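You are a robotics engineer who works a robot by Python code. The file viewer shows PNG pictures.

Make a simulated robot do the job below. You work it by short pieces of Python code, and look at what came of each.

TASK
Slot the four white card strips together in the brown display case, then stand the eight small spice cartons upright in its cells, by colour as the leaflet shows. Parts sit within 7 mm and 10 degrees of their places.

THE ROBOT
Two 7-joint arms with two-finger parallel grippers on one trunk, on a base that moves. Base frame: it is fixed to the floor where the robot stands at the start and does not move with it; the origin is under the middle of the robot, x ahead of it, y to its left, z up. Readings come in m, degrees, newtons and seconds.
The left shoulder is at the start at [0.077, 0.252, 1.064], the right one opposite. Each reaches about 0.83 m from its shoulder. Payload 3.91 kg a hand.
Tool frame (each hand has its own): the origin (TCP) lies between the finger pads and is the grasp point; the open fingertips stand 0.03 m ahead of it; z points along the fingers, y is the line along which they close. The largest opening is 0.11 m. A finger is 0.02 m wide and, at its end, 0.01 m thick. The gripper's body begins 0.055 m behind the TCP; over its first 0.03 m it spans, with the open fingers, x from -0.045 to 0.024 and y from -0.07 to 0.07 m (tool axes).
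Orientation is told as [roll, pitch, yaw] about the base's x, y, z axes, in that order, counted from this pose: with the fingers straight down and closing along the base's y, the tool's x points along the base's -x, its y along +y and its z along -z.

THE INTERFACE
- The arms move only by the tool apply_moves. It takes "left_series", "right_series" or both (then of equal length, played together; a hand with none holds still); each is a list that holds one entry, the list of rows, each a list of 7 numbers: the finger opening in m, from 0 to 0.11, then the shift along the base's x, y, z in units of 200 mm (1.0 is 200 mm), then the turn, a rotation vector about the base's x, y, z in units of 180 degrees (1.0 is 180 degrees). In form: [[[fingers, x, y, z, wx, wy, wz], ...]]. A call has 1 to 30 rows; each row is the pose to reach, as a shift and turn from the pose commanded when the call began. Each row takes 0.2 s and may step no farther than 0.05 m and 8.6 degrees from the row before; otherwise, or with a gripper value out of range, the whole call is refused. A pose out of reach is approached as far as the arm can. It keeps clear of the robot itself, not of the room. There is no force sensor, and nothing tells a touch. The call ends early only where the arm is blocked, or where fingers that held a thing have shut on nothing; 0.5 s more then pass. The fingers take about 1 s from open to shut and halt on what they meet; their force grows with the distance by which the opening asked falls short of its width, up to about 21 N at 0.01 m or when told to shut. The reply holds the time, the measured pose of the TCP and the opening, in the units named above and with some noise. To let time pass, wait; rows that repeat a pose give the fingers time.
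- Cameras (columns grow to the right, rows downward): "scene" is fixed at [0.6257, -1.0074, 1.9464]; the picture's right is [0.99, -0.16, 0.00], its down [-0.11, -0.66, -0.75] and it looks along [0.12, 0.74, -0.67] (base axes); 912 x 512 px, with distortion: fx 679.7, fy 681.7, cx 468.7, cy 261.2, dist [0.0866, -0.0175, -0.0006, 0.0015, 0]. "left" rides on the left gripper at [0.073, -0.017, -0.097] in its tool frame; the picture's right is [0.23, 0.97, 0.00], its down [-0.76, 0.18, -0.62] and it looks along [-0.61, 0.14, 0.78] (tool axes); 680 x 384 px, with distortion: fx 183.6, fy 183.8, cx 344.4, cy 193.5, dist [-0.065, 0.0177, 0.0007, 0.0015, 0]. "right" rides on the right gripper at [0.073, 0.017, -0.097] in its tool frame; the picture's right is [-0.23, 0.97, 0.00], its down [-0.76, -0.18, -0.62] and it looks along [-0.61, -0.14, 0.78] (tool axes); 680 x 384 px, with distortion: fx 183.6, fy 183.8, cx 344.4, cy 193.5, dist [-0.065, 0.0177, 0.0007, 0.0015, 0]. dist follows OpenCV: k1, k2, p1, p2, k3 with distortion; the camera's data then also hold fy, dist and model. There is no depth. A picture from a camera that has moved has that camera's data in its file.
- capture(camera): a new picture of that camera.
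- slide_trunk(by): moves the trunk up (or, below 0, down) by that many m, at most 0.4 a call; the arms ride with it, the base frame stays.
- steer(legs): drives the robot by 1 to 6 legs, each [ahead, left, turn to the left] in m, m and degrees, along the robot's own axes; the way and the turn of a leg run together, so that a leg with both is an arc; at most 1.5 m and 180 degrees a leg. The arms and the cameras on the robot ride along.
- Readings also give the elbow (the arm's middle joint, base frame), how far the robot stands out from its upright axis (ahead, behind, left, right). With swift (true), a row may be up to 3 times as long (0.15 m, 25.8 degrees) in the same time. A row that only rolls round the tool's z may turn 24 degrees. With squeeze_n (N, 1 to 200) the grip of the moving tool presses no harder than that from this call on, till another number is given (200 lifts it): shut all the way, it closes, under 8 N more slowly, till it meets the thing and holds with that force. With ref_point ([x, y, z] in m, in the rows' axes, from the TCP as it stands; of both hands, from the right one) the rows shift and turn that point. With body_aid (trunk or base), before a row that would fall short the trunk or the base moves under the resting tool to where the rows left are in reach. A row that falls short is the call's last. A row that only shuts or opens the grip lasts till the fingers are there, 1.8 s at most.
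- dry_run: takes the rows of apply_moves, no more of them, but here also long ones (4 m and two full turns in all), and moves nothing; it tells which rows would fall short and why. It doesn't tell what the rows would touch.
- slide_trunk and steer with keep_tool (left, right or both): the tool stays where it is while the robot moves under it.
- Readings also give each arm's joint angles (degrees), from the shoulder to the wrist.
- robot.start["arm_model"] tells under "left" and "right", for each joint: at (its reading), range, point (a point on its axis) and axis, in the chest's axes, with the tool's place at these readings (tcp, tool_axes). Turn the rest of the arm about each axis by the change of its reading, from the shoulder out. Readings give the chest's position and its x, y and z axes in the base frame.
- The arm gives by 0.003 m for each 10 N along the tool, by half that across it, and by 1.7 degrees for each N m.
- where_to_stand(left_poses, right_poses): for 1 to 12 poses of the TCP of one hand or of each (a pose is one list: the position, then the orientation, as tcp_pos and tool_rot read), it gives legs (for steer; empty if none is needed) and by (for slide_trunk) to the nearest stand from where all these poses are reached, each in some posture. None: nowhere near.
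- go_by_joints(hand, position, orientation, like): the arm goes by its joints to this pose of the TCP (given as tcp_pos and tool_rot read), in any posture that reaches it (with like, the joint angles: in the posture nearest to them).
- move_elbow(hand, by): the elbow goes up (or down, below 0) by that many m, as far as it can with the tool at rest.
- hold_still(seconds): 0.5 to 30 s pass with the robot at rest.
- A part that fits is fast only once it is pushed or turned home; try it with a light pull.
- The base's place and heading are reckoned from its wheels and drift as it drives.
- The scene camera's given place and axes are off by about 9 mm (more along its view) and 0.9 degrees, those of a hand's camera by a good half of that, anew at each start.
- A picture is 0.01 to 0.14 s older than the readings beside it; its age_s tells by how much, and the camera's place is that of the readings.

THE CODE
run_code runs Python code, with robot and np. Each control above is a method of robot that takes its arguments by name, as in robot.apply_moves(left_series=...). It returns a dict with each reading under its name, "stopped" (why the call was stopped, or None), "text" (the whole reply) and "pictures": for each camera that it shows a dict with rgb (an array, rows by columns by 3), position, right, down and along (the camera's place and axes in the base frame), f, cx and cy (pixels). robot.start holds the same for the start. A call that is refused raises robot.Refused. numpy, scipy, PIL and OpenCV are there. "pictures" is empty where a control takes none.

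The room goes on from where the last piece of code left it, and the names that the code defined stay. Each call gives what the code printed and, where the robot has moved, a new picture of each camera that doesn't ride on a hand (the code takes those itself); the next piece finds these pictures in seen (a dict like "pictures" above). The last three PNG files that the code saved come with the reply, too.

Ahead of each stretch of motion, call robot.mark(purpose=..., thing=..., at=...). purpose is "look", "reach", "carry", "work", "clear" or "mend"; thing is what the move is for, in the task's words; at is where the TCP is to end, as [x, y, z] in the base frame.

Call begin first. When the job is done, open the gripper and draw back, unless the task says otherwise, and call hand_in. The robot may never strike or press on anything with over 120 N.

Request:
begin()

```text
The code runs in /workdir/runs/start0.
time_s: 0.0
left_tcp_pos: [0.5271, 0.2547, 1.073]
left_tool_rot: [0.0, 0.0, 0.2]
left_width: 0.1104
left_joint angles: [137.2, 42.9, -77.1, 90.9, -77.7, 112.6, -128.2]
left_elbow: [0.3291, 0.4574, 1.1392]
right_tcp_pos: [0.4095, -0.2138, 1.0876]
right_tool_rot: [0.1, 0.1, 0.1]
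right_width: 0.11
right_joint angles: [136.4, 45.9, -66.7, 114.4, 114.9, -115.2, 76.3]
right_elbow: [0.3156, -0.4724, 1.1367]
trunk travel left (down, up): [-0.326, 0.188]
robot x, y, heading: [0.0002, -0.0024, -0.2]
stands out: [0.579, 0.311, 0.531, 0.545]
chest position: [0.0608, 0.0007, 1.0732]
chest axes: [[0.8465, 0.0, -0.5324], [0.0, 1.0, 0.0], [0.5324, 0.0, 0.8465]]
at 0 s; pictures: scene
```

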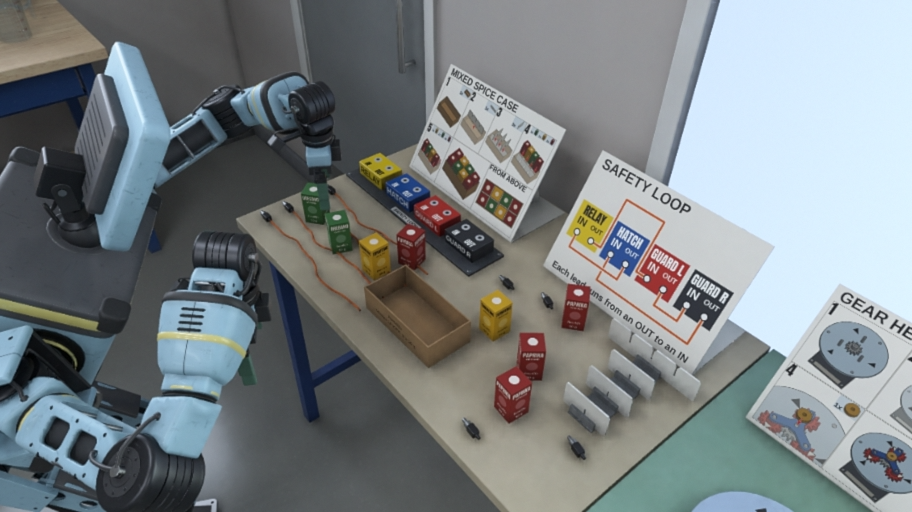

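```python
import cv2, pickle
from PIL import Image
print(robot.start.keys())
print(robot.start['text'])
print(robot.start['arm_model'])
P0={}
for c in ['scene','left','right']:
    r=robot.capture(camera=c)
    p=r['pictures'][c]; P0[c]=p
    print(c,{k:v for k,v in p.items() if k!='rgb'})
def crop(p,box,s,name):
    im=p['rgb'] if isinstance(p,dict) else p
    x0,y0,x1,y1=box
    Image.fromarray(cv2.resize(np.ascontiguousarray(im[y0:y1,x0:x1]),None,fx=s,fy=s,interpolation=cv2.INTER_CUBIC)).save(name)
crop(P0['scene'],(400,55,580,245),6,'a.png')
crop(P0['left'],(0,0,680,384),2,'b.png')
crop(P0['right'],(0,0,680,384),2,'c.png')
```

```text
dict_keys(['stopped', 'text', 'time_s', 'left_tcp_pos', 'left_tool_rot', 'left_width', 'left_joint angles', 'left_elbow', 'right_tcp_pos', 'right_tool_rot', 'right_width', 'right_joint angles', 'right_elbow', 'trunk travel left (down, up)', 'robot x, y, heading', 'stands out', 'chest position', 'chest axes', 'pictures', 'arm_model'])
time_s: 0.0
left_tcp_pos: [0.5271, 0.2547, 1.073]
left_tool_rot: [0.0, 0.0, 0.2]
left_width: 0.1104
left_joint angles: [137.2, 42.9, -77.1, 90.9, -77.7, 112.6, -128.2]
left_elbow: [0.3291, 0.4574, 1.1392]
right_tcp_pos: [0.4095, -0.2138, 1.0876]
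right_tool_rot: [0.1, 0.1, 0.1]
right_width: 0.11
right_joint angles: [136.4, 45.9, -66.7, 114.4, 114.9, -115.2, 76.3]
right_elbow: [0.3156, -0.4724, 1.1367]
trunk travel left (down, up): [-0.326, 0.188]
robot x, y, heading: [0.0002, -0.0024, -0.2]
stands out: [0.579, 0.311, 0.531, 0.545]
chest position: [0.0608, 0.0007, 1.0732]
chest axes: [[0.8465, 0.0, -0.5324], [0.0, 1.0, 0.0], [0.5324, 0.0, 0.8465]]
{'left': {'at': [137.22, 42.91, -77.12, 90.88, -77.72, 112.6, -128.21], 'range': [[-66.0, 170.0], [-23.0, 147.0], [-147.0, 147.0], [2.0, 144.0], [-164.0, 164.0], [-115.0, 115.0], [-172.0, 172.0]], 'point': [[0.02, 0.182, 0.0], [0.02, 0.252, 0.0], [0.0697, 0.32, 0.0537], [0.1942, 0.4572, 0.1981], [0.2367, 0.406, 0.2764], [0.2951, 0.2547, 0.4081], [0.3244, 0.2547, 0.3615]], 'axis': [[0.0, -1.0, 0.0], [-0.734, 0.0, 0.6791], [-0.4974, -0.6808, -0.5376], [0.8186, -0.1632, -0.5507], [-0.2795, 0.7244, -0.6302], [0.6644, 0.6197, 0.4177], [-0.5325, 0.0003, 0.8464]], 'slides': [False, False, False, False, False, False, False], 'tcp': [0.3963, 0.2546, 0.2473], 'tool_axes': [[-0.8464, -0.0014, -0.5325], [-0.001, 1.0, -0.0011], [0.5325, -0.0003, -0.8464]]}, 'right': {'at': [136.38, 45.9, -66.74, 114.44, 114.89, -115.17, 76.27], 'range': [[-66.0, 170.0], [-23.0, 147.0], [-147.0, 147.0], [2.0, 144.0], [-164.0, 164.0], [-115.0, 115.0], [-172.0, 172.0]], 'point': [[0.02, -0.182, 0.0], [0.02, -0.252, 0.0], [0.0679, -0.3237, 0.0503], [0.1848, -0.4718, 0.1902], [0.1957, -0.3971, 0.2599], [0.1864, -0.2134, 0.359], [0.2157, -0.2134, 0.3124]], 'axis': [[0.0, -1.0, 0.0], [0.724, 0.0, -0.6898], [0.4801, -0.7181, 0.5038], [-0.8607, -0.2748, 0.4285], [-0.0446, 0.8792, 0.4743], [0.8223, -0.2374, 0.5173], [0.5325, 0.0, -0.8465]], 'slides': [False, False, False, False, False, False, False], 'tcp': [0.2875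, -0.2134, 0.1981], 'tool_axes': [[-0.8465, 0.0, -0.5325], [0.0, 1.0, -0.0001], [0.5325, 0.0, -0.8465]]}}
scene {'position': array([ 0.6257, -1.0074,  1.9464]), 'right': array([ 0.9865, -0.164 ,  0.    ]), 'down': array([-0.1092, -0.6567, -0.7462]), 'along': array([ 0.1224,  0.7361, -0.6657]), 'f': 679.7, 'cx': 468.7, 'cy': 261.2, 'fy': 681.7, 'dist': array([ 0.0866, -0.0175, -0.0006,  0.0015,  0.    ]), 'model': 'radial', 'age_s': 0.12}
left {'position': array([0.4547, 0.239 , 1.17  ]), 'right': array([-2.272e-01,  9.738e-01,  4.000e-04]), 'down': array([0.7615, 0.1774, 0.6234]), 'along': array([ 0.6071,  0.142 , -0.7818]), 'f': 183.6, 'cx': 344.4, 'cy': 193.5, 'fy': 183.8, 'dist': array([-0.065 ,  0.0177,  0.0007,  0.0015,  0.    ]), 'model': 'radial', 'age_s': 0.139}
right {'position': array([ 0.3363, -0.196 ,  1.1846]), 'right': array([2.260e-01, 9.742e-01, 5.000e-04]), 'down': array([ 0.7611, -0.1769,  0.624 ]), 'along': array([ 0.6079, -0.1407, -0.7814]), 'f': 183.6, 'cx': 344.4, 'cy': 193.5, 'fy': 183.8, 'dist': array([-0.065 ,  0.0177,  0.0007,  0.0015,  0.    ]), 'model': 'radial', 'age_s': 0.127}
at 0 s; pictures: a.png, b.png, c.png
```

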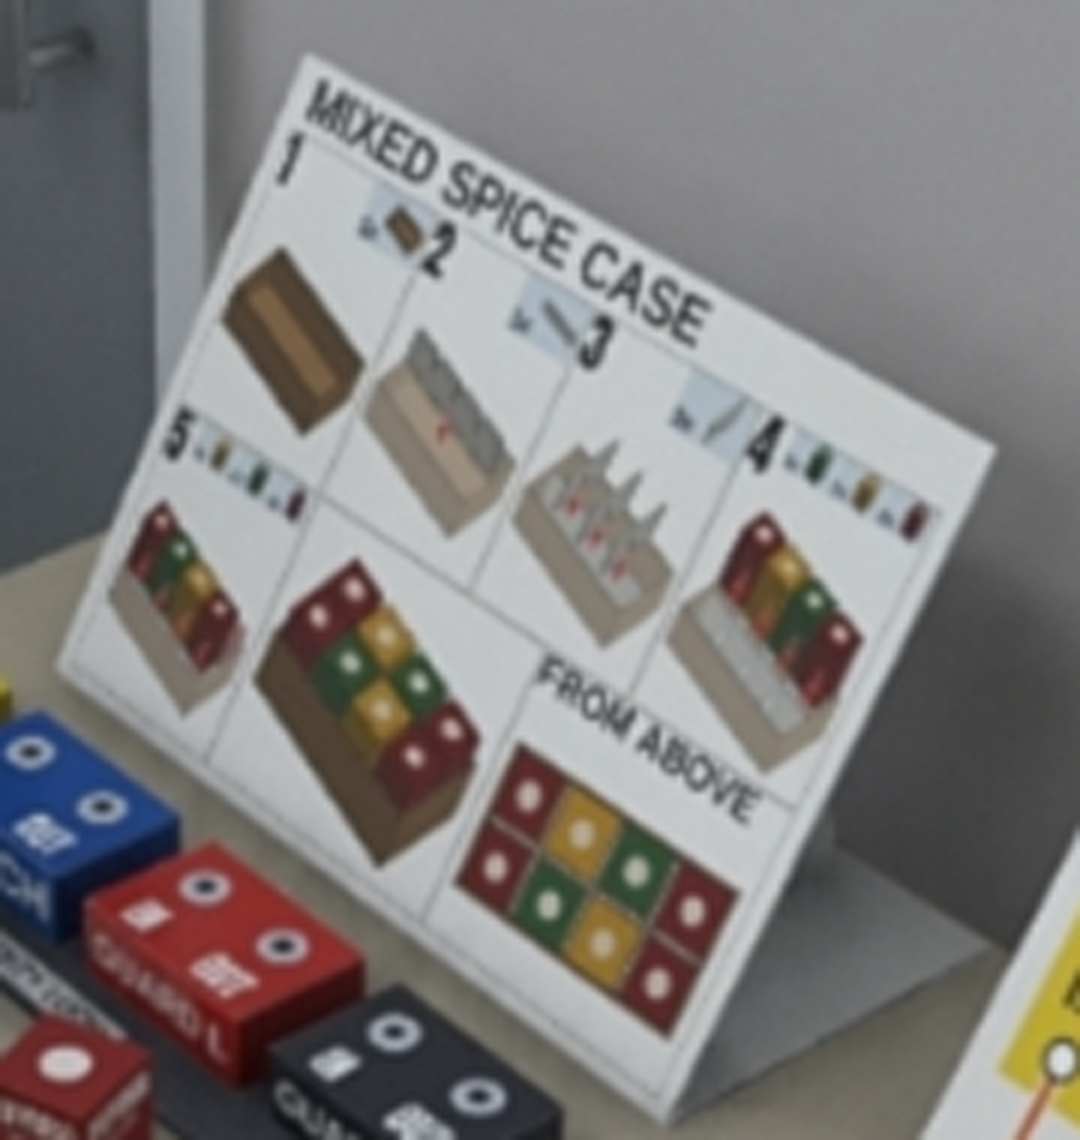

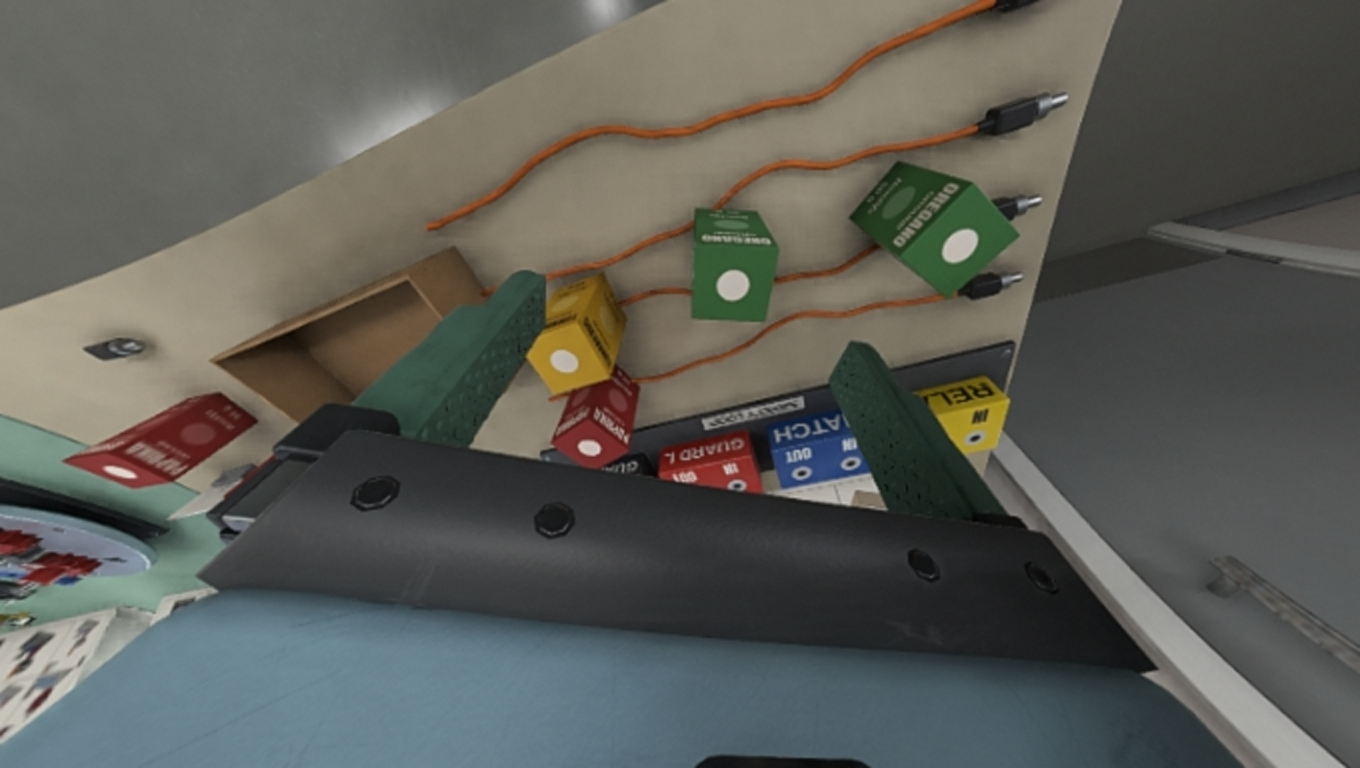

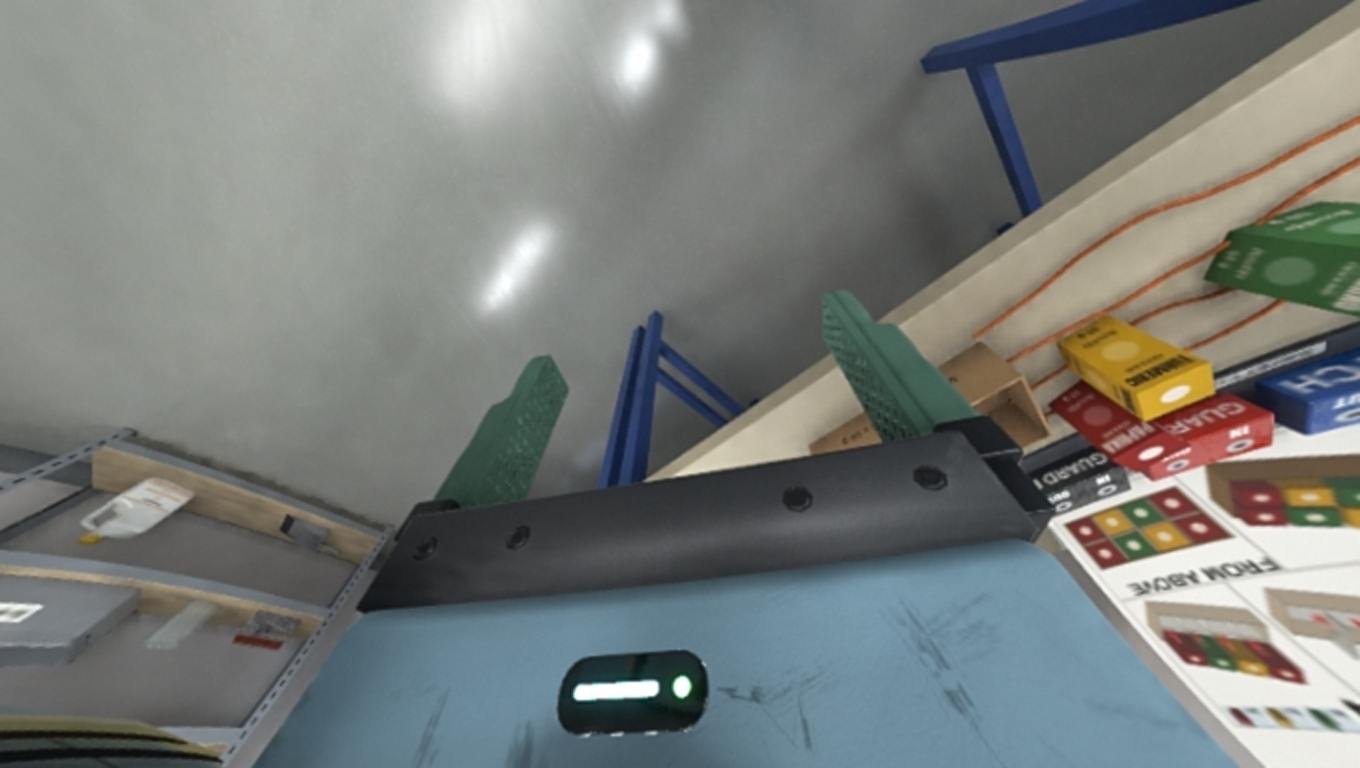

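```python
def avgcap(c,n=6):
    ps=[robot.capture(camera=c)['pictures'][c] for _ in range(n)]
    p=dict(ps[-1]); p['rgb']=np.clip(np.mean([q['rgb'].astype(float) for q in ps],0)+0.5,0,255).astype(np.uint8)
    for k in ['position','right','down','along']: p[k]=np.mean([q[k] for q in ps],0)
    return p
S0=avgcap('scene',10); L0=avgcap('left'); R0=avgcap('right')
crop(S0,(540,295,720,465),7,'a.png')
crop(S0,(345,215,565,435),5,'b.png')
crop(S0,(230,130,440,310),5,'c.png')
```

```text
at 0 s; pictures: a.png, b.png, c.png
```

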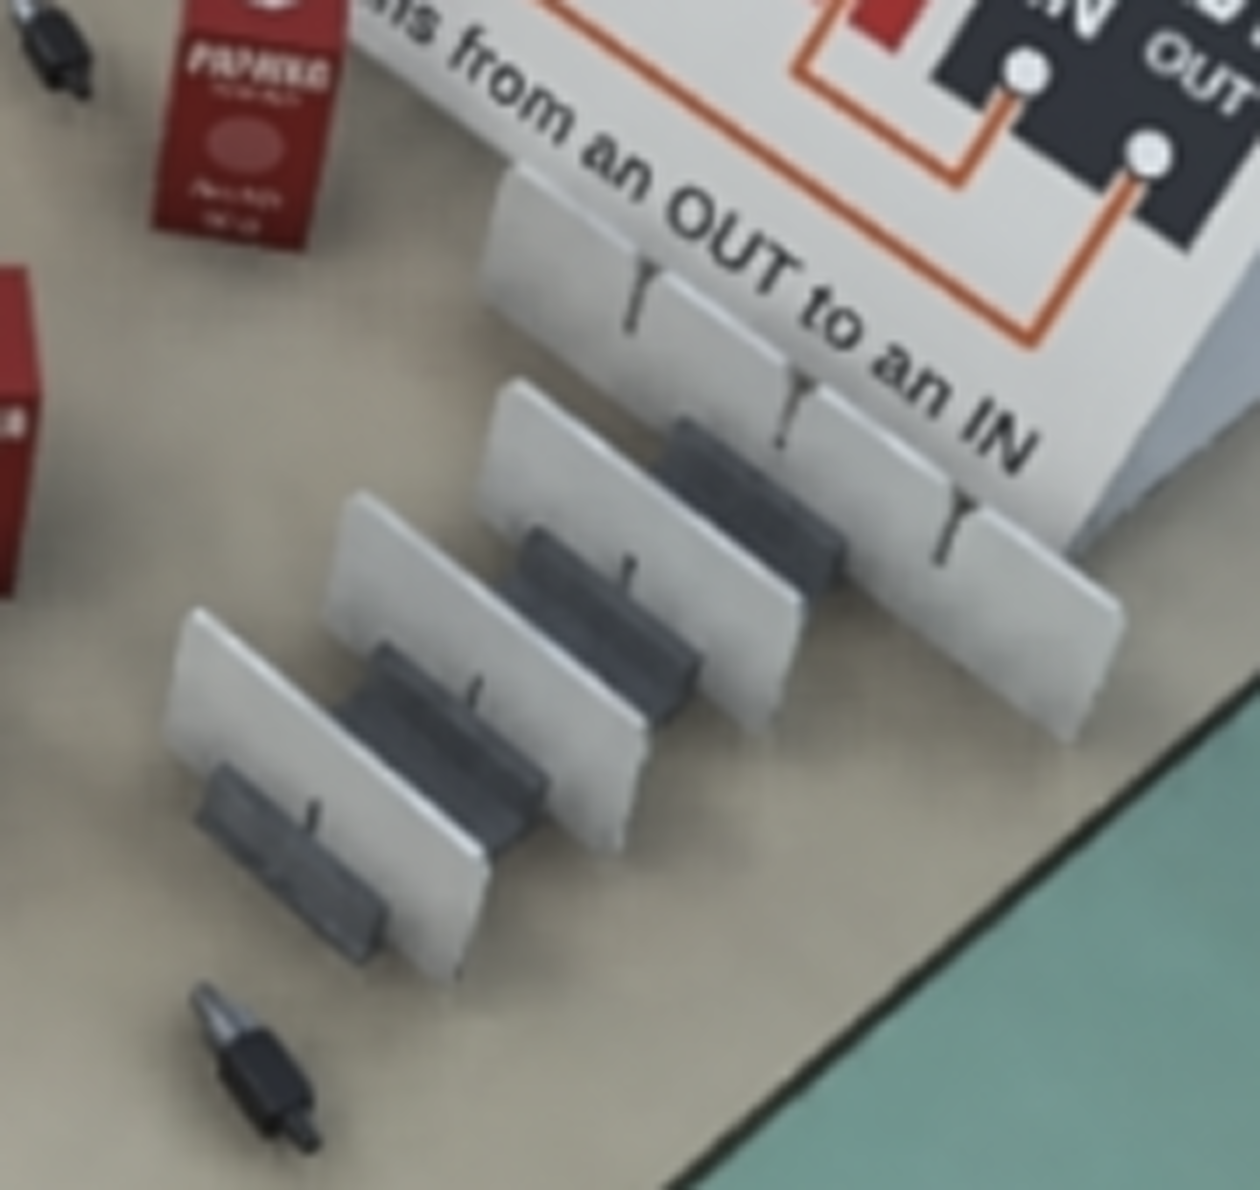

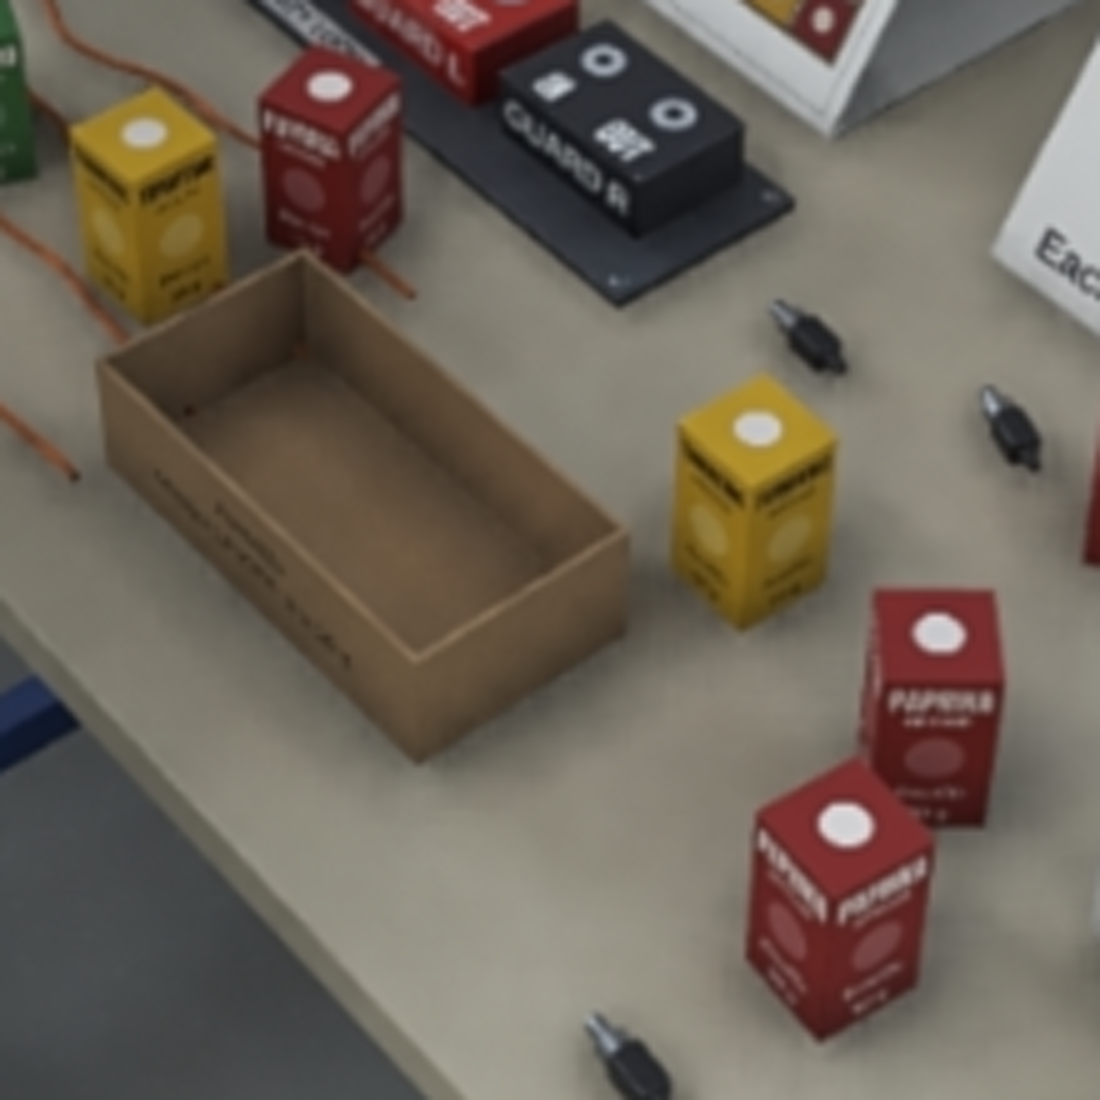

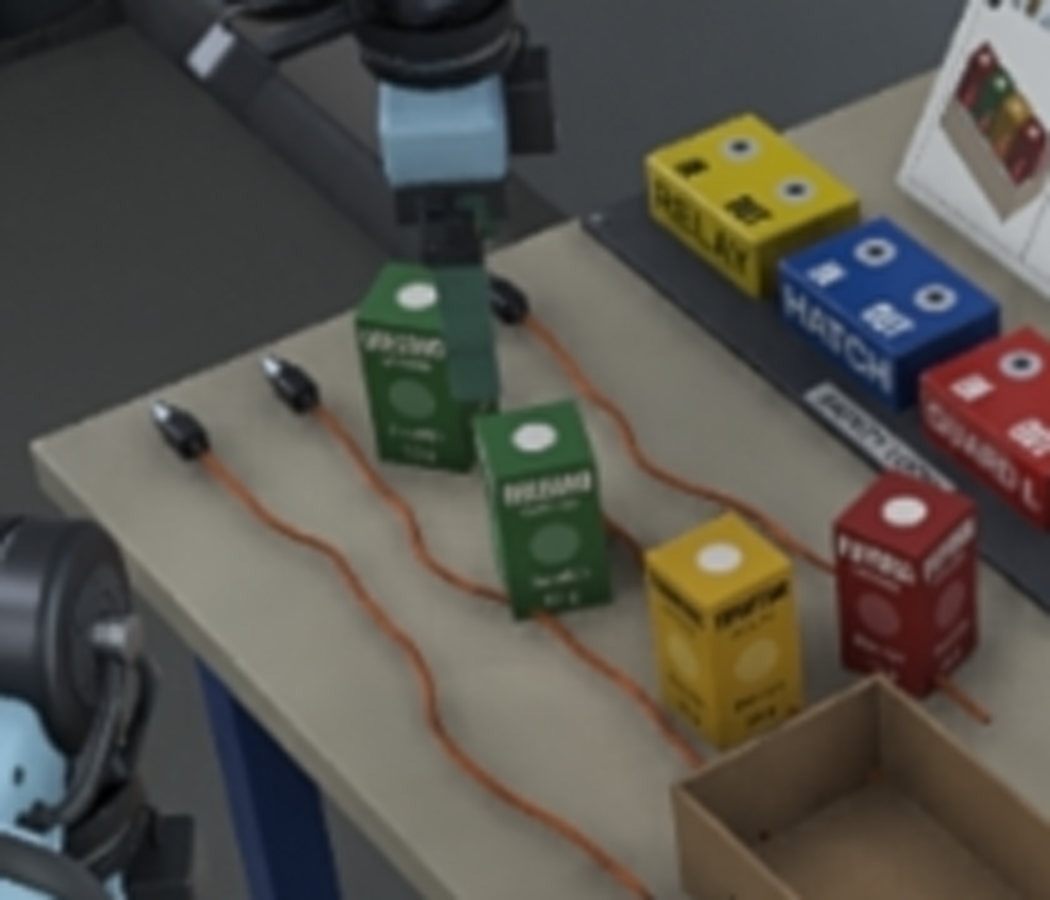

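```python
from scipy.spatial.transform import Rotation as Rot
from scipy.optimize import least_squares
np.set_printoptions(precision=4,suppress=True,linewidth=160)
def camR(p):
    R=np.array([p['right'],p['down'],p['along']],float)
    U,_,Vt=np.linalg.svd(R); return U@Vt
def KD(p): return np.array([[p['f'],0,p['cx']],[0,p['fy'],p['cy']],[0,0,1.]]),np.array(p['dist'],float)
def proj(p,X):
    X=np.atleast_2d(np.array(X,float)); Xc=(X-p['position'])@camR(p).T
    x=Xc[:,0]/Xc[:,2]; y=Xc[:,1]/Xc[:,2]; k1,k2,p1,p2,k3=p['dist']; r2=x*x+y*y
    g=1+k1*r2+k2*r2*r2+k3*r2**3
    xd=x*g+2*p1*x*y+p2*(r2+2*x*x); yd=y*g+p1*(r2+2*y*y)+2*p2*x*y
    return np.stack([p['f']*xd+p['cx'],p['fy']*yd+p['cy']],1)
def ray(p,uv):
    K,D=KD(p); uv=np.array(uv,float).reshape(-1,1,2)
    n=cv2.undistortPointsIter(uv,K,D,None,None,(cv2.TERM_CRITERIA_COUNT|cv2.TERM_CRITERIA_EPS,100,1e-9)).reshape(-1,2)
    d=np.c_[n,np.ones(len(n))]@camR(p); return d/np.linalg.norm(d,axis=1,keepdims=True)
def onz(p,uv,z):
    d=ray(p,uv); t=(z-p['position'][2])/d[:,2]; return p['position']+d*t[:,None]
def tri(obs):
    A=np.zeros((3,3));b=np.zeros(3)
    for p,uv in obs:
        d=ray(p,uv)[0];M=np.eye(3)-np.outer(d,d);A+=M;b+=M@p['position']
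    X=np.linalg.solve(A,b)
    return X,[ (proj(p,X)[0]-uv).round(1) for p,uv in obs]
def blob(p,uv,r=7):
    im=p['rgb'].astype(float); u,v=int(round(uv[0])),int(round(uv[1]))
    w=im[v-r:v+r+1,u-r:u+r+1].min(2); lo=np.percentile(w,20); hi=w.max()
    m=np.clip((w-lo)/(hi-lo),0,1); mm=(m>0.5).astype(np.uint8)
    n,lab=cv2.connectedComponents(mm); l=lab[r,r]
    mask=cv2.dilate((lab==l).astype(np.uint8),np.ones((3,3),np.uint8))>0
    m=np.clip((m-0.2)/0.6,0,1)*mask; yy,xx=np.mgrid[-r:r+1,-r:r+1]
    return np.array([u+(m*xx).sum()/m.sum(),v+(m*yy).sum()/m.sum()])
dots={'G1':((313.5,189),(480,122.5)),'G2':((337,217),(366.5,142.5)),'Y1':((373.5,241.5),(282,180.5)),'R1':((410.5,232),(294.5,223.5)),'R2':((514,380),(59.5,236))}
for k,(a,b) in dots.items():
    a=blob(S0,a); b=blob(L0,b,12); print(k,a,b,tri([(S0,a),(L0,b)]))
print(tri([(S0,blob(S0,dots['Y1'][0])),(R0,blob(R0,(588,197),11))]))
print(tri([(L0,blob(L0,dots['Y1'][1],12)),(R0,blob(R0,(588,197),11))]))
```

```text
G1 [312.9123 188.7332] [479.5431 122.483 ] (array([0.4767, 0.3917, 0.9741]), [array([ 0.9, -0.6]), array([ 0. , -2.5])])
G2 [336.3703 216.9606] [366.0364 142.1979] (array([0.5296, 0.2818, 0.9663]), [array([ 1. , -0.8]), array([-0.4, -2.7])])
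Y1 [373.3637 241.1782] [281.6637 180.2366] (array([0.609 , 0.186 , 0.9621]), [array([ 1.1, -1.1]), array([-0.7, -2.5])])
R1 [410.4135 231.755 ] [294.304  223.4686] (array([0.6942, 0.2079, 0.9611]), [array([ 0.8, -1.3]), array([-0.7, -2. ])])
R2 [513.6975 379.4642] [ 59.5465 235.6111] (array([ 0.8414, -0.2387,  0.9536]), [array([ 2.2, -2.4]), array([-1.6, -2.8])])
(array([0.6082, 0.1651, 0.9657]), [array([1.1, 3.7]), array([8.9, 1.2])])
(array([0.6268, 0.1825, 0.9447]), [array([-0.1,  0.3]), array([ 0. , -0.3])])
at 0 s; pictures: none, as the robot has not moved
```

```python
def cp(box,s,pts): return (np.array(pts,float)+0.5)/s-0.5+np.array(box[:2])
bB=(345,215); 
# carton R2 top corners & bottom
top=cp(bB,5,[(760,815),(853,760),(935,832),(833,893)]); bot=cp(bB,5,[(746,963),(820,1040),(915,982)])
T=onz(S0,top,0.95); print(T, np.linalg.norm(T-np.roll(T,1,0),axis=1))
for z in [0.84,0.85,0.86]: print(z,onz(S0,bot,z))
ct=cp(bB,5,[(98,362),(305,249),(630,530),(417,660)]); cb=cp(bB,5,[(107,466),(418,765),(626,632)])
for z in [0.90,0.905,0.91]:
    T=onz(S0,ct,z); print(T, np.linalg.norm(T-np.roll(T,1,0),axis=1))
print(onz(S0,cb,0.85))
bA=(540,295)
st=cp(bA,7,[(195,608),(487,858),(358,492),(647,720),(515,380),(805,600),(517,163),(1125,610)])
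T=onz(S0,st,0.905);print(T); print(np.linalg.norm(T[::2]-T[1::2],axis=1))
print(onz(S0,cp(bA,7,[(455,985),(620,855),(765,735),(1072,745),(482,295)]),0.85))
print('table',onz(S0,[(236,218),(500,511),(583,511),(770,347),(410,147)],0.85))
print('dots',onz(S0,[blob(S0,d) for d in [(313,189),(336,217),(373,241),(410,232),(514,380),(532.5,341.5),(496,300.5),(578,293)]],0.95))
print('sign',onz(S0,[(543,265),(692,374)],0.85))
# top-down ortho view
def ortho(p,z,x0,x1,y0,y1,res):
    xs=np.arange(x1,x0,-res); ys=np.arange(y1,y0,-res)
    Y,X=np.meshgrid(ys,xs); uv=proj(p,np.c_[X.ravel(),Y.ravel(),np.full(X.size,z)]).astype(np.float32)
    return cv2.remap(p['rgb'],uv[:,0].reshape(X.shape),uv[:,1].reshape(X.shape),cv2.INTER_CUBIC)
Image.fromarray(ortho(S0,0.85,0,1.5,-0.7,0.8,0.0015)).save('a.png')
crop(S0,(0,0,456,512),2,'b.png')
```

```text
[[ 0.8068 -0.2313  0.95  ]
 [ 0.8462 -0.2116  0.95  ]
 [ 0.8686 -0.2493  0.95  ]
 [ 0.8259 -0.2701  0.95  ]] [0.0433 0.044  0.0438 0.0475]
0.84 [[ 0.8072 -0.2161  0.84  ]
 [ 0.8284 -0.2556  0.84  ]
 [ 0.8706 -0.2355  0.84  ]]
0.85 [[ 0.8055 -0.2233  0.85  ]
 [ 0.8266 -0.2624  0.85  ]
 [ 0.8684 -0.2425  0.85  ]]
0.86 [[ 0.8039 -0.2304  0.86  ]
 [ 0.8248 -0.2692  0.86  ]
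 [ 0.8662 -0.2495  0.86  ]]
[[ 0.5757  0.1032  0.9   ]
 [ 0.6731  0.1626  0.9   ]
 [ 0.7913 -0.0358  0.9   ]
 [ 0.6942 -0.0924  0.9   ]] [0.2287 0.1141 0.2309 0.1123]
[[ 0.5759  0.0978  0.905 ]
 [ 0.6729  0.157   0.905 ]
 [ 0.7905 -0.0405  0.905 ]
 [ 0.6939 -0.0968  0.905 ]] [0.2276 0.1136 0.2298 0.1118]
[[ 0.5761  0.0925  0.91  ]
 [ 0.6727  0.1514  0.91  ]
 [ 0.7897 -0.0451  0.91  ]
 [ 0.6936 -0.1012  0.91  ]] [0.2265 0.1131 0.2287 0.1113]
[[ 0.5739  0.0881  0.85  ]
 [ 0.6911 -0.105   0.85  ]
 [ 0.7876 -0.0478  0.85  ]]
[[ 0.9469 -0.2269  0.905 ]
 [ 0.9994 -0.3171  0.905 ]
 [ 1.0028 -0.195   0.905 ]
 [ 1.0552 -0.2818  0.905 ]
 [ 1.0591 -0.1626  0.905 ]
 [ 1.1112 -0.2502  0.905 ]
 [ 1.0871 -0.0811  0.905 ]
 [ 1.1947 -0.2665  0.905 ]]
[0.1043 0.1014 0.1019 0.2144]
[[ 0.9978 -0.318   0.85  ]
 [ 1.0551 -0.2853  0.85  ]
 [ 1.1085 -0.2534  0.85  ]
 [ 1.1908 -0.2694  0.85  ]
 [ 1.0831 -0.0837  0.85  ]]
table [[ 0.2615  0.4682  0.85  ]
 [ 0.7751 -0.4329  0.85  ]
 [ 0.9144 -0.455   0.85  ]
 [ 1.4039 -0.1635  0.85  ]
 [ 0.7384  0.735   0.85  ]]
dots [[ 0.4709  0.424   0.95  ]
 [ 0.5255  0.3004  0.95  ]
 [ 0.6062  0.1972  0.95  ]
 [ 0.6926  0.2171  0.95  ]
 [ 0.837  -0.2406  0.95  ]
 [ 0.8926 -0.1556  0.95  ]
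 [ 0.845  -0.0343  0.95  ]
 [ 1.0184 -0.0384  0.95  ]]
sign [[ 1.0012  0.1621  0.85  ]
 [ 1.2166 -0.2065  0.85  ]]
at 0 s; pictures: a.png, b.png
```

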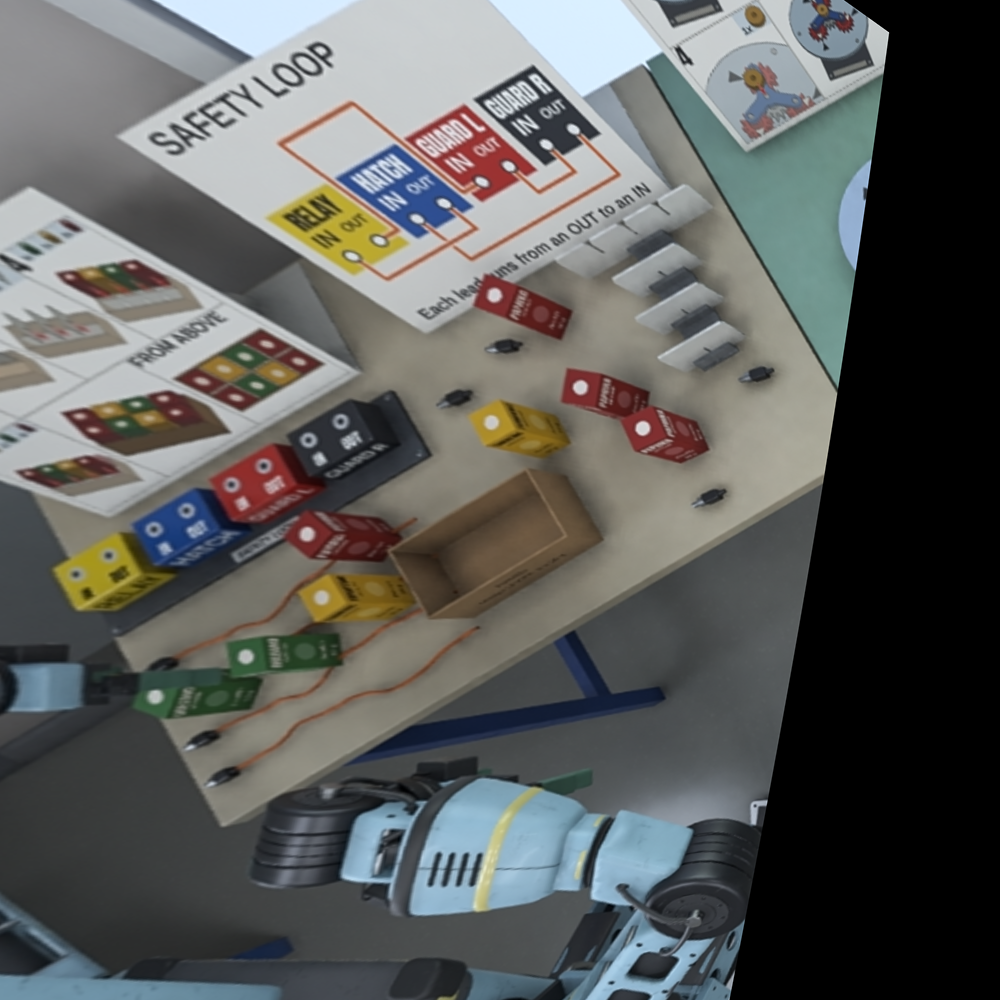

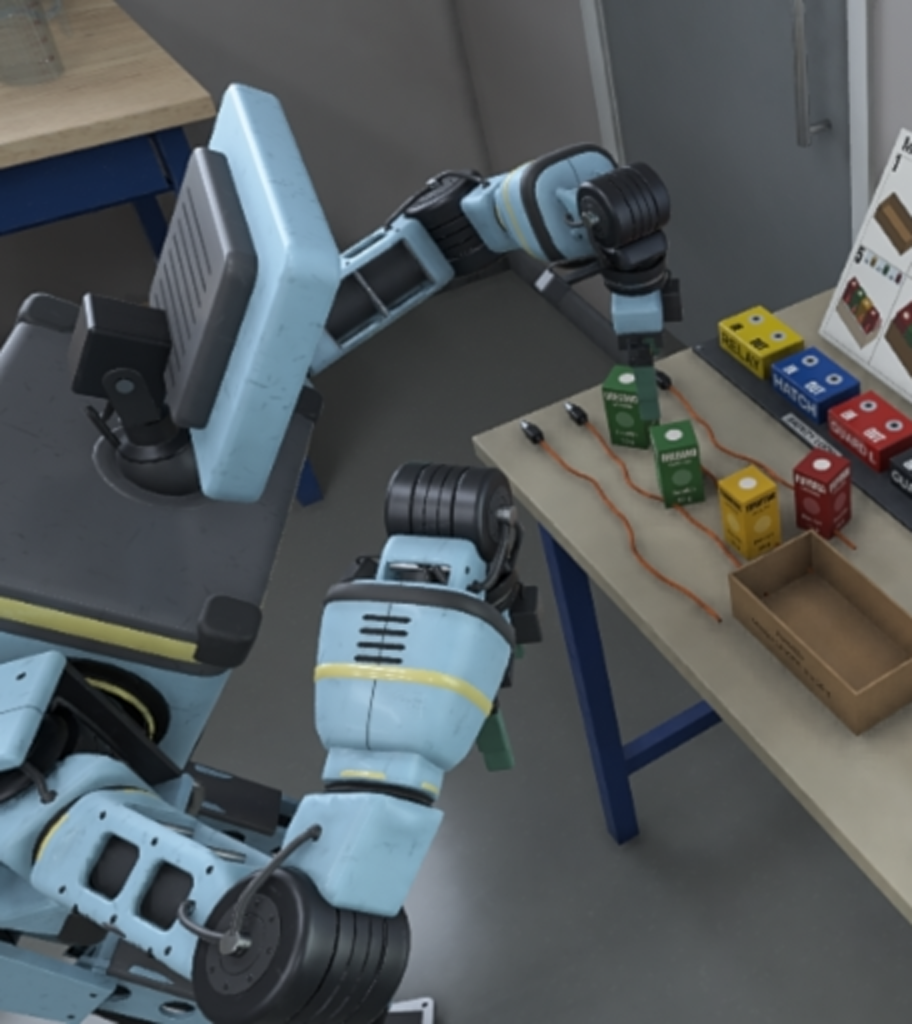

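```python
TH=np.radians(30.2)
def W(u,v,z): return np.array([u*np.cos(TH)-v*np.sin(TH),u*np.sin(TH)+v*np.cos(TH),z])
def UV(X):
    X=np.array(X,float); return np.stack([X[...,0]*np.cos(TH)+X[...,1]*np.sin(TH),-X[...,0]*np.sin(TH)+X[...,1]*np.cos(TH),X[...,2]],-1)
for b,t in [((543,265),(603,152)),((692,374),(774,247)),((511,242),(566,129))]:
    B=UV(onz(S0,b,0.85)[0]); d=UV(ray(S0,t)[0]); o=UV(S0['position']); Tt=o+d*(B[1]-o[1])/d[1]; print(B,Tt,np.degrees(np.arctan2(Tt[0]-B[0],Tt[2]-B[2])))
print('leg',UV(onz(S0,(311,420),0)[0]), 'base?',onz(S0,(215,500),0.0),onz(S0,(215,500),0.3))
def pose(u,v,z,yaw): return [float(x) for x in W(u,v,z)]+[0,0,float(yaw)]
RP=[pose(0.897,-0.726,0.91,120),pose(0.897,-0.726,1.04,120),pose(0.604,-0.32,0.91,120),pose(0.604,-0.265,0.91,30),pose(0.604,-0.265,1.04,30),pose(0.859,-0.547,0.96,80),pose(0.58,-0.40,1.08,30)]
LP=[pose(0.62,0.128,0.96,60),pose(0.63,-0.35,0.96,30),pose(0.63,-0.35,1.08,30),pose(0.707,-0.162,0.96,30)]
r=robot.where_to_stand(left_poses=LP,right_poses=RP); print(r)
r=robot.where_to_stand(right_poses=RP); print(r)
r=robot.where_to_stand(right_poses=RP[:1]); print(r)
```

```text
[ 0.9469 -0.3635  0.85  ] [ 1.1094 -0.3635  1.0999] 33.03647283662827
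[ 0.9476 -0.7905  0.85  ] [ 1.1063 -0.7905  1.1003] 32.365514174960964
[ 0.9454 -0.2511  0.85  ] [ 1.1043 -0.2511  1.1097] 31.45619378229155
leg [ 0.4997  0.215  -0.    ] base? [[0.0416 0.1964 0.    ]] [[0.1316 0.0109 0.3   ]]
{'stopped': None, 'text': 'legs: [[0.375, -0.075, 0.0], [0.0, 0.0, 30.0]]\nby: 0.1', 'legs': [[0.375, -0.075, 0.0], [0.0, 0.0, 30.0]], 'by': 0.1, 'pictures': {}}
{'stopped': None, 'text': 'legs: [[0.45, -0.3, 0.0], [0.0, 0.0, 60.0]]\nby: 0.0', 'legs': [[0.45, -0.3, 0.0], [0.0, 0.0, 60.0]], 'by': 0.0, 'pictures': {}}
{'stopped': None, 'text': 'legs: [[0.45, -0.075, 0.0], [0.0, 0.0, 30.0]]\nby: 0.0', 'legs': [[0.45, -0.075, 0.0], [0.0, 0.0, 30.0]], 'by': 0.0, 'pictures': {}}
at 0 s; pictures: scene
```

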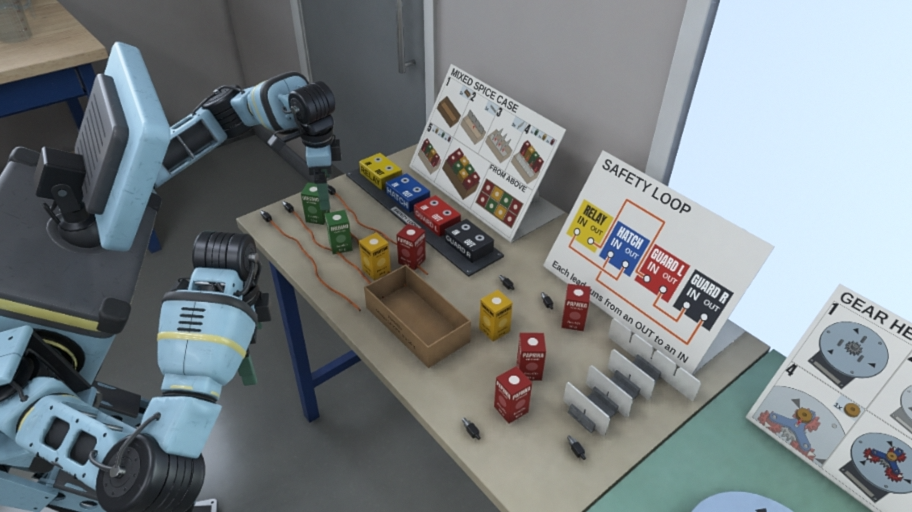

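```python
AM=robot.start['arm_model']
R_DOWN=np.diag([-1.,1.,-1.])
def toolR(rpy): return Rot.from_euler('xyz',rpy,degrees=True).as_matrix()@R_DOWN
def rod(a,t):
    K=np.array([[0,-a[2],a[1]],[a[2],0,-a[0]],[-a[1],a[0],0]]); return np.eye(3)+np.sin(t)*K+(1-np.cos(t))*K@K
def fk(h,q):
    m=AM[h]; R=np.eye(3); t=np.zeros(3); el=None
    for i in range(7):
        a=np.array(m['axis'][i]); a=a/np.linalg.norm(a); p=np.array(m['point'][i])
        if i==3: el=R@p+t
        Ri=rod(a,np.radians(q[i]-m['at'][i])); ti=p-Ri@p
        t=R@ti+t; R=R@Ri
    return R@np.array(m['tcp'])+t, R@np.array(m['tool_axes']).T, el
def ik(h,pos,Rw,cp_,cR,q0):
    m=AM[h]; rg=np.array(m['range']); pc=cR.T@(pos-cp_); Rc=cR.T@Rw
    def f(q):
        p,R,_=fk(h,q); mar=np.minimum(q-rg[:,0],rg[:,1]-q)
        return np.r_[(p-pc)*1000,Rot.from_matrix(R@Rc.T).as_rotvec()*300,np.clip(30-mar,0,None)*0.02]
    s=least_squares(f,np.clip(q0,rg[:,0]+1,rg[:,1]-1),bounds=(rg[:,0],rg[:,1]),max_nfev=80)
    return s.x,np.linalg.norm(s.fun[:6]),np.minimum(s.x-rg[:,0],rg[:,1]-s.x).min()
cR0=np.array(robot.start['chest axes']).T; cp0=np.array(robot.start['chest position'])
print(cR0@fk('right',AM['right']['at'])[0]+cp0)
RPs=[(0.897,-0.726,0.91,120),(0.897,-0.726,1.04,120),(0.604,-0.32,0.91,120),(0.604,-0.265,0.91,30),(0.604,-0.265,1.04,30),(0.601,-0.63,0.96,30),(0.601,-0.63,1.08,30),(0.58,-0.40,1.08,30)]
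LPs=[(0.62,0.128,0.96,60),(0.63,-0.35,0.96,30),(0.63,-0.35,1.08,30),(0.623,-0.136,0.96,30),(0.623,-0.136,1.08,30)]
for (u,v,dz) in [(0.26,-0.35,0),(0.26,-0.35,0.1),(0.26,-0.35,0.15),(0.24,-0.38,0.1)]:
    Rz=rod([0,0,1],TH); c=W(u,v,dz)+Rz@cp0; cR=Rz@cR0
    print(u,v,dz)
    for h,Ps in (('right',RPs),('left',LPs)):
        print('  ',h,[(round(e,1),round(mg)) for q,e,mg in [ik(h,W(*p[:3]),toolR([0,0,p[3]]),c,cR,np.array(AM[h]['at'])) for p in Ps]])
```

```text
[ 0.4096 -0.2127  1.0878]
0.26 -0.35 0
   right [(np.float64(0.0), 27), (np.float64(0.0), 17), (np.float64(0.0), 28), (np.float64(0.0), 22), (np.float64(0.0), 23), (np.float64(0.0), 5), (np.float64(0.0), 5), (np.float64(0.0), 18)]
   left [(np.float64(0.0), 22), (np.float64(0.0), 29), (np.float64(0.0), 19), (np.float64(0.0), 9), (np.float64(0.0), 10)]
0.26 -0.35 0.1
   right [(np.float64(0.0), 30), (np.float64(0.0), 26), (np.float64(0.0), 28), (np.float64(0.0), 22), (np.float64(0.0), 22), (np.float64(0.0), 2), (np.float64(0.0), 6), (np.float64(0.0), 15)]
   left [(np.float64(0.0), 22), (np.float64(0.0), 27), (np.float64(0.0), 28), (np.float64(0.0), 6), (np.float64(0.0), 10)]
0.26 -0.35 0.15
   right [(np.float64(0.0), 30), (np.float64(0.0), 29), (np.float64(0.0), 30), (np.float64(0.0), 22), (np.float64(0.0), 22), (np.float64(0.0), 3), (np.float64(0.0), 3), (np.float64(0.0), 13)]
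   left [(np.float64(0.0), 23), (np.float64(0.0), 28), (np.float64(0.0), 28), (np.float64(0.0), 8), (np.float64(0.0), 7)]
0.24 -0.38 0.1
   right [(np.float64(0.0), 30), (np.float64(0.0), 23), (np.float64(0.0), 27), (np.float64(0.0), 18), (np.float64(0.0), 18), (np.float64(0.0), 5), (np.float64(0.0), 9), (np.float64(0.0), 23)]
   left [(np.float64(0.0), 29), (np.float64(0.0), 26), (np.float64(0.0), 28), (np.float64(0.0), 10), (np.float64(0.0), 14)]
at 0 s; pictures: none, as the robot has not moved
```

```python
VIEWS={}
def snap(name,c,n=6):
    rs=[robot.capture(camera=c) for _ in range(n)]; ps=[r['pictures'][c] for r in rs]
    p=dict(ps[-1]); p['rgbf']=np.mean([q['rgb'].astype(np.float32) for q in ps],0); p['rgb']=np.clip(p['rgbf']+0.5,0,255).astype(np.uint8)
    for k in ['position','right','down','along']: p[k]=np.mean([q[k] for q in ps],0)
    p['cam']=c; p['psd']=np.std([q['position'] for q in ps],0)
    for h in ('left','right'):
        if h+'_tcp_pos' in rs[0]:
            p[h+'_p']=np.mean([r[h+'_tcp_pos'] for r in rs],0); p[h+'_r']=np.mean([r[h+'_tool_rot'] for r in rs],0); p[h+'_w']=np.mean([r[h+'_width'] for r in rs])
    VIEWS[name]=p; return p
S0=snap('S0','scene',10); L0=snap('L0','left'); R0=snap('R0','right')
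print(L0['psd'],L0.keys())
th=np.radians(30.2); tgt=W(0.245,-0.33,0)[:2]
M=np.array([[np.sin(th),-(1-np.cos(th))],[1-np.cos(th),np.sin(th)]])/th
al=np.linalg.solve(M,tgt); print(al)
robot.mark(purpose='reach',thing='long white card strip (stand square to the table)',at=[float(x) for x in W(0.245+0.41,-0.33-0.214,1.168)])
r=robot.slide_trunk(by=0.08); print(r['text'])
snap('L0b','left'); snap('R0b','right')
r=robot.steer(legs=[[float(al[0]),float(al[1]),30.2]]); print(r['text'])
S1=snap('S1','scene',10); L1=snap('L1','left'); R1=snap('R1','right')
crop(L1,(0,0,680,384),2,'b.png'); crop(R1,(0,0,680,384),2,'c.png')
```

```text
[0. 0. 0.] dict_keys(['position', 'right', 'down', 'along', 'f', 'cx', 'cy', 'fy', 'dist', 'model', 'age_s', 'rgb', 'rgbf', 'cam', 'psd'])
[ 0.3263 -0.2578]
time_s: 1.6
left_tcp_pos: [0.5278, 0.2546, 1.1504]
left_tool_rot: [0.0, 0.2, 0.2]
left_width: 0.1104
left_joint angles: [126.8, 40.5, -72.2, 87.2, -82.1, 115.2, -130.1]
left_elbow: [0.3262, 0.4458, 1.2055]
right_tcp_pos: [0.4089, -0.2139, 1.1677]
right_tool_rot: [0.0, 0.3, 0.0]
right_width: 0.11
right_joint angles: [129.4, 45.1, -67.6, 111.9, 112.8, -115.2, 73.8]
right_elbow: [0.3037, -0.4679, 1.2175]
trunk travel left (down, up): [-0.406, 0.108]
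robot x, y, heading: [0.0002, -0.0024, -0.2]
stands out: [0.581, 0.287, 0.523, 0.542]
chest position: [0.0439, 0.0002, 1.1549]
chest axes: [[0.8995, 0.0, -0.4368], [0.0, 1.0, 0.0], [0.4368, 0.0, 0.8995]]
time_s: 4.8
left_tcp_pos: [0.7217, 0.3055, 1.1527]
left_tool_rot: [0.0, 0.0, 29.0]
left_width: 0.1104
left_joint angles: [127.0, 40.5, -72.2, 87.2, -82.0, 115.3, -130.1]
left_elbow: [0.4517, 0.3776, 1.2079]
right_tcp_pos: [0.8441, -0.1613, 1.1685]
right_tool_rot: [0.0, 0.0, 28.9]
right_width: 0.11
right_joint angles: [129.5, 45.1, -67.6, 111.8, 112.8, -115.2, 73.9]
right_elbow: [0.8775, -0.4338, 1.2184]
trunk travel left (down, up): [-0.409, 0.105]
robot x, y, heading: [0.3833, -0.1751, 28.8]
stands out: [0.58, 0.287, 0.523, 0.542]
chest position: [0.422, -0.1513, 1.1552]
chest axes: [[0.7876, 0.4346, -0.4368], [-0.483, 0.8756, 0.0002], [0.3825, 0.2108, 0.8996]]
at 5 s; pictures: scene, b.png, c.png
```

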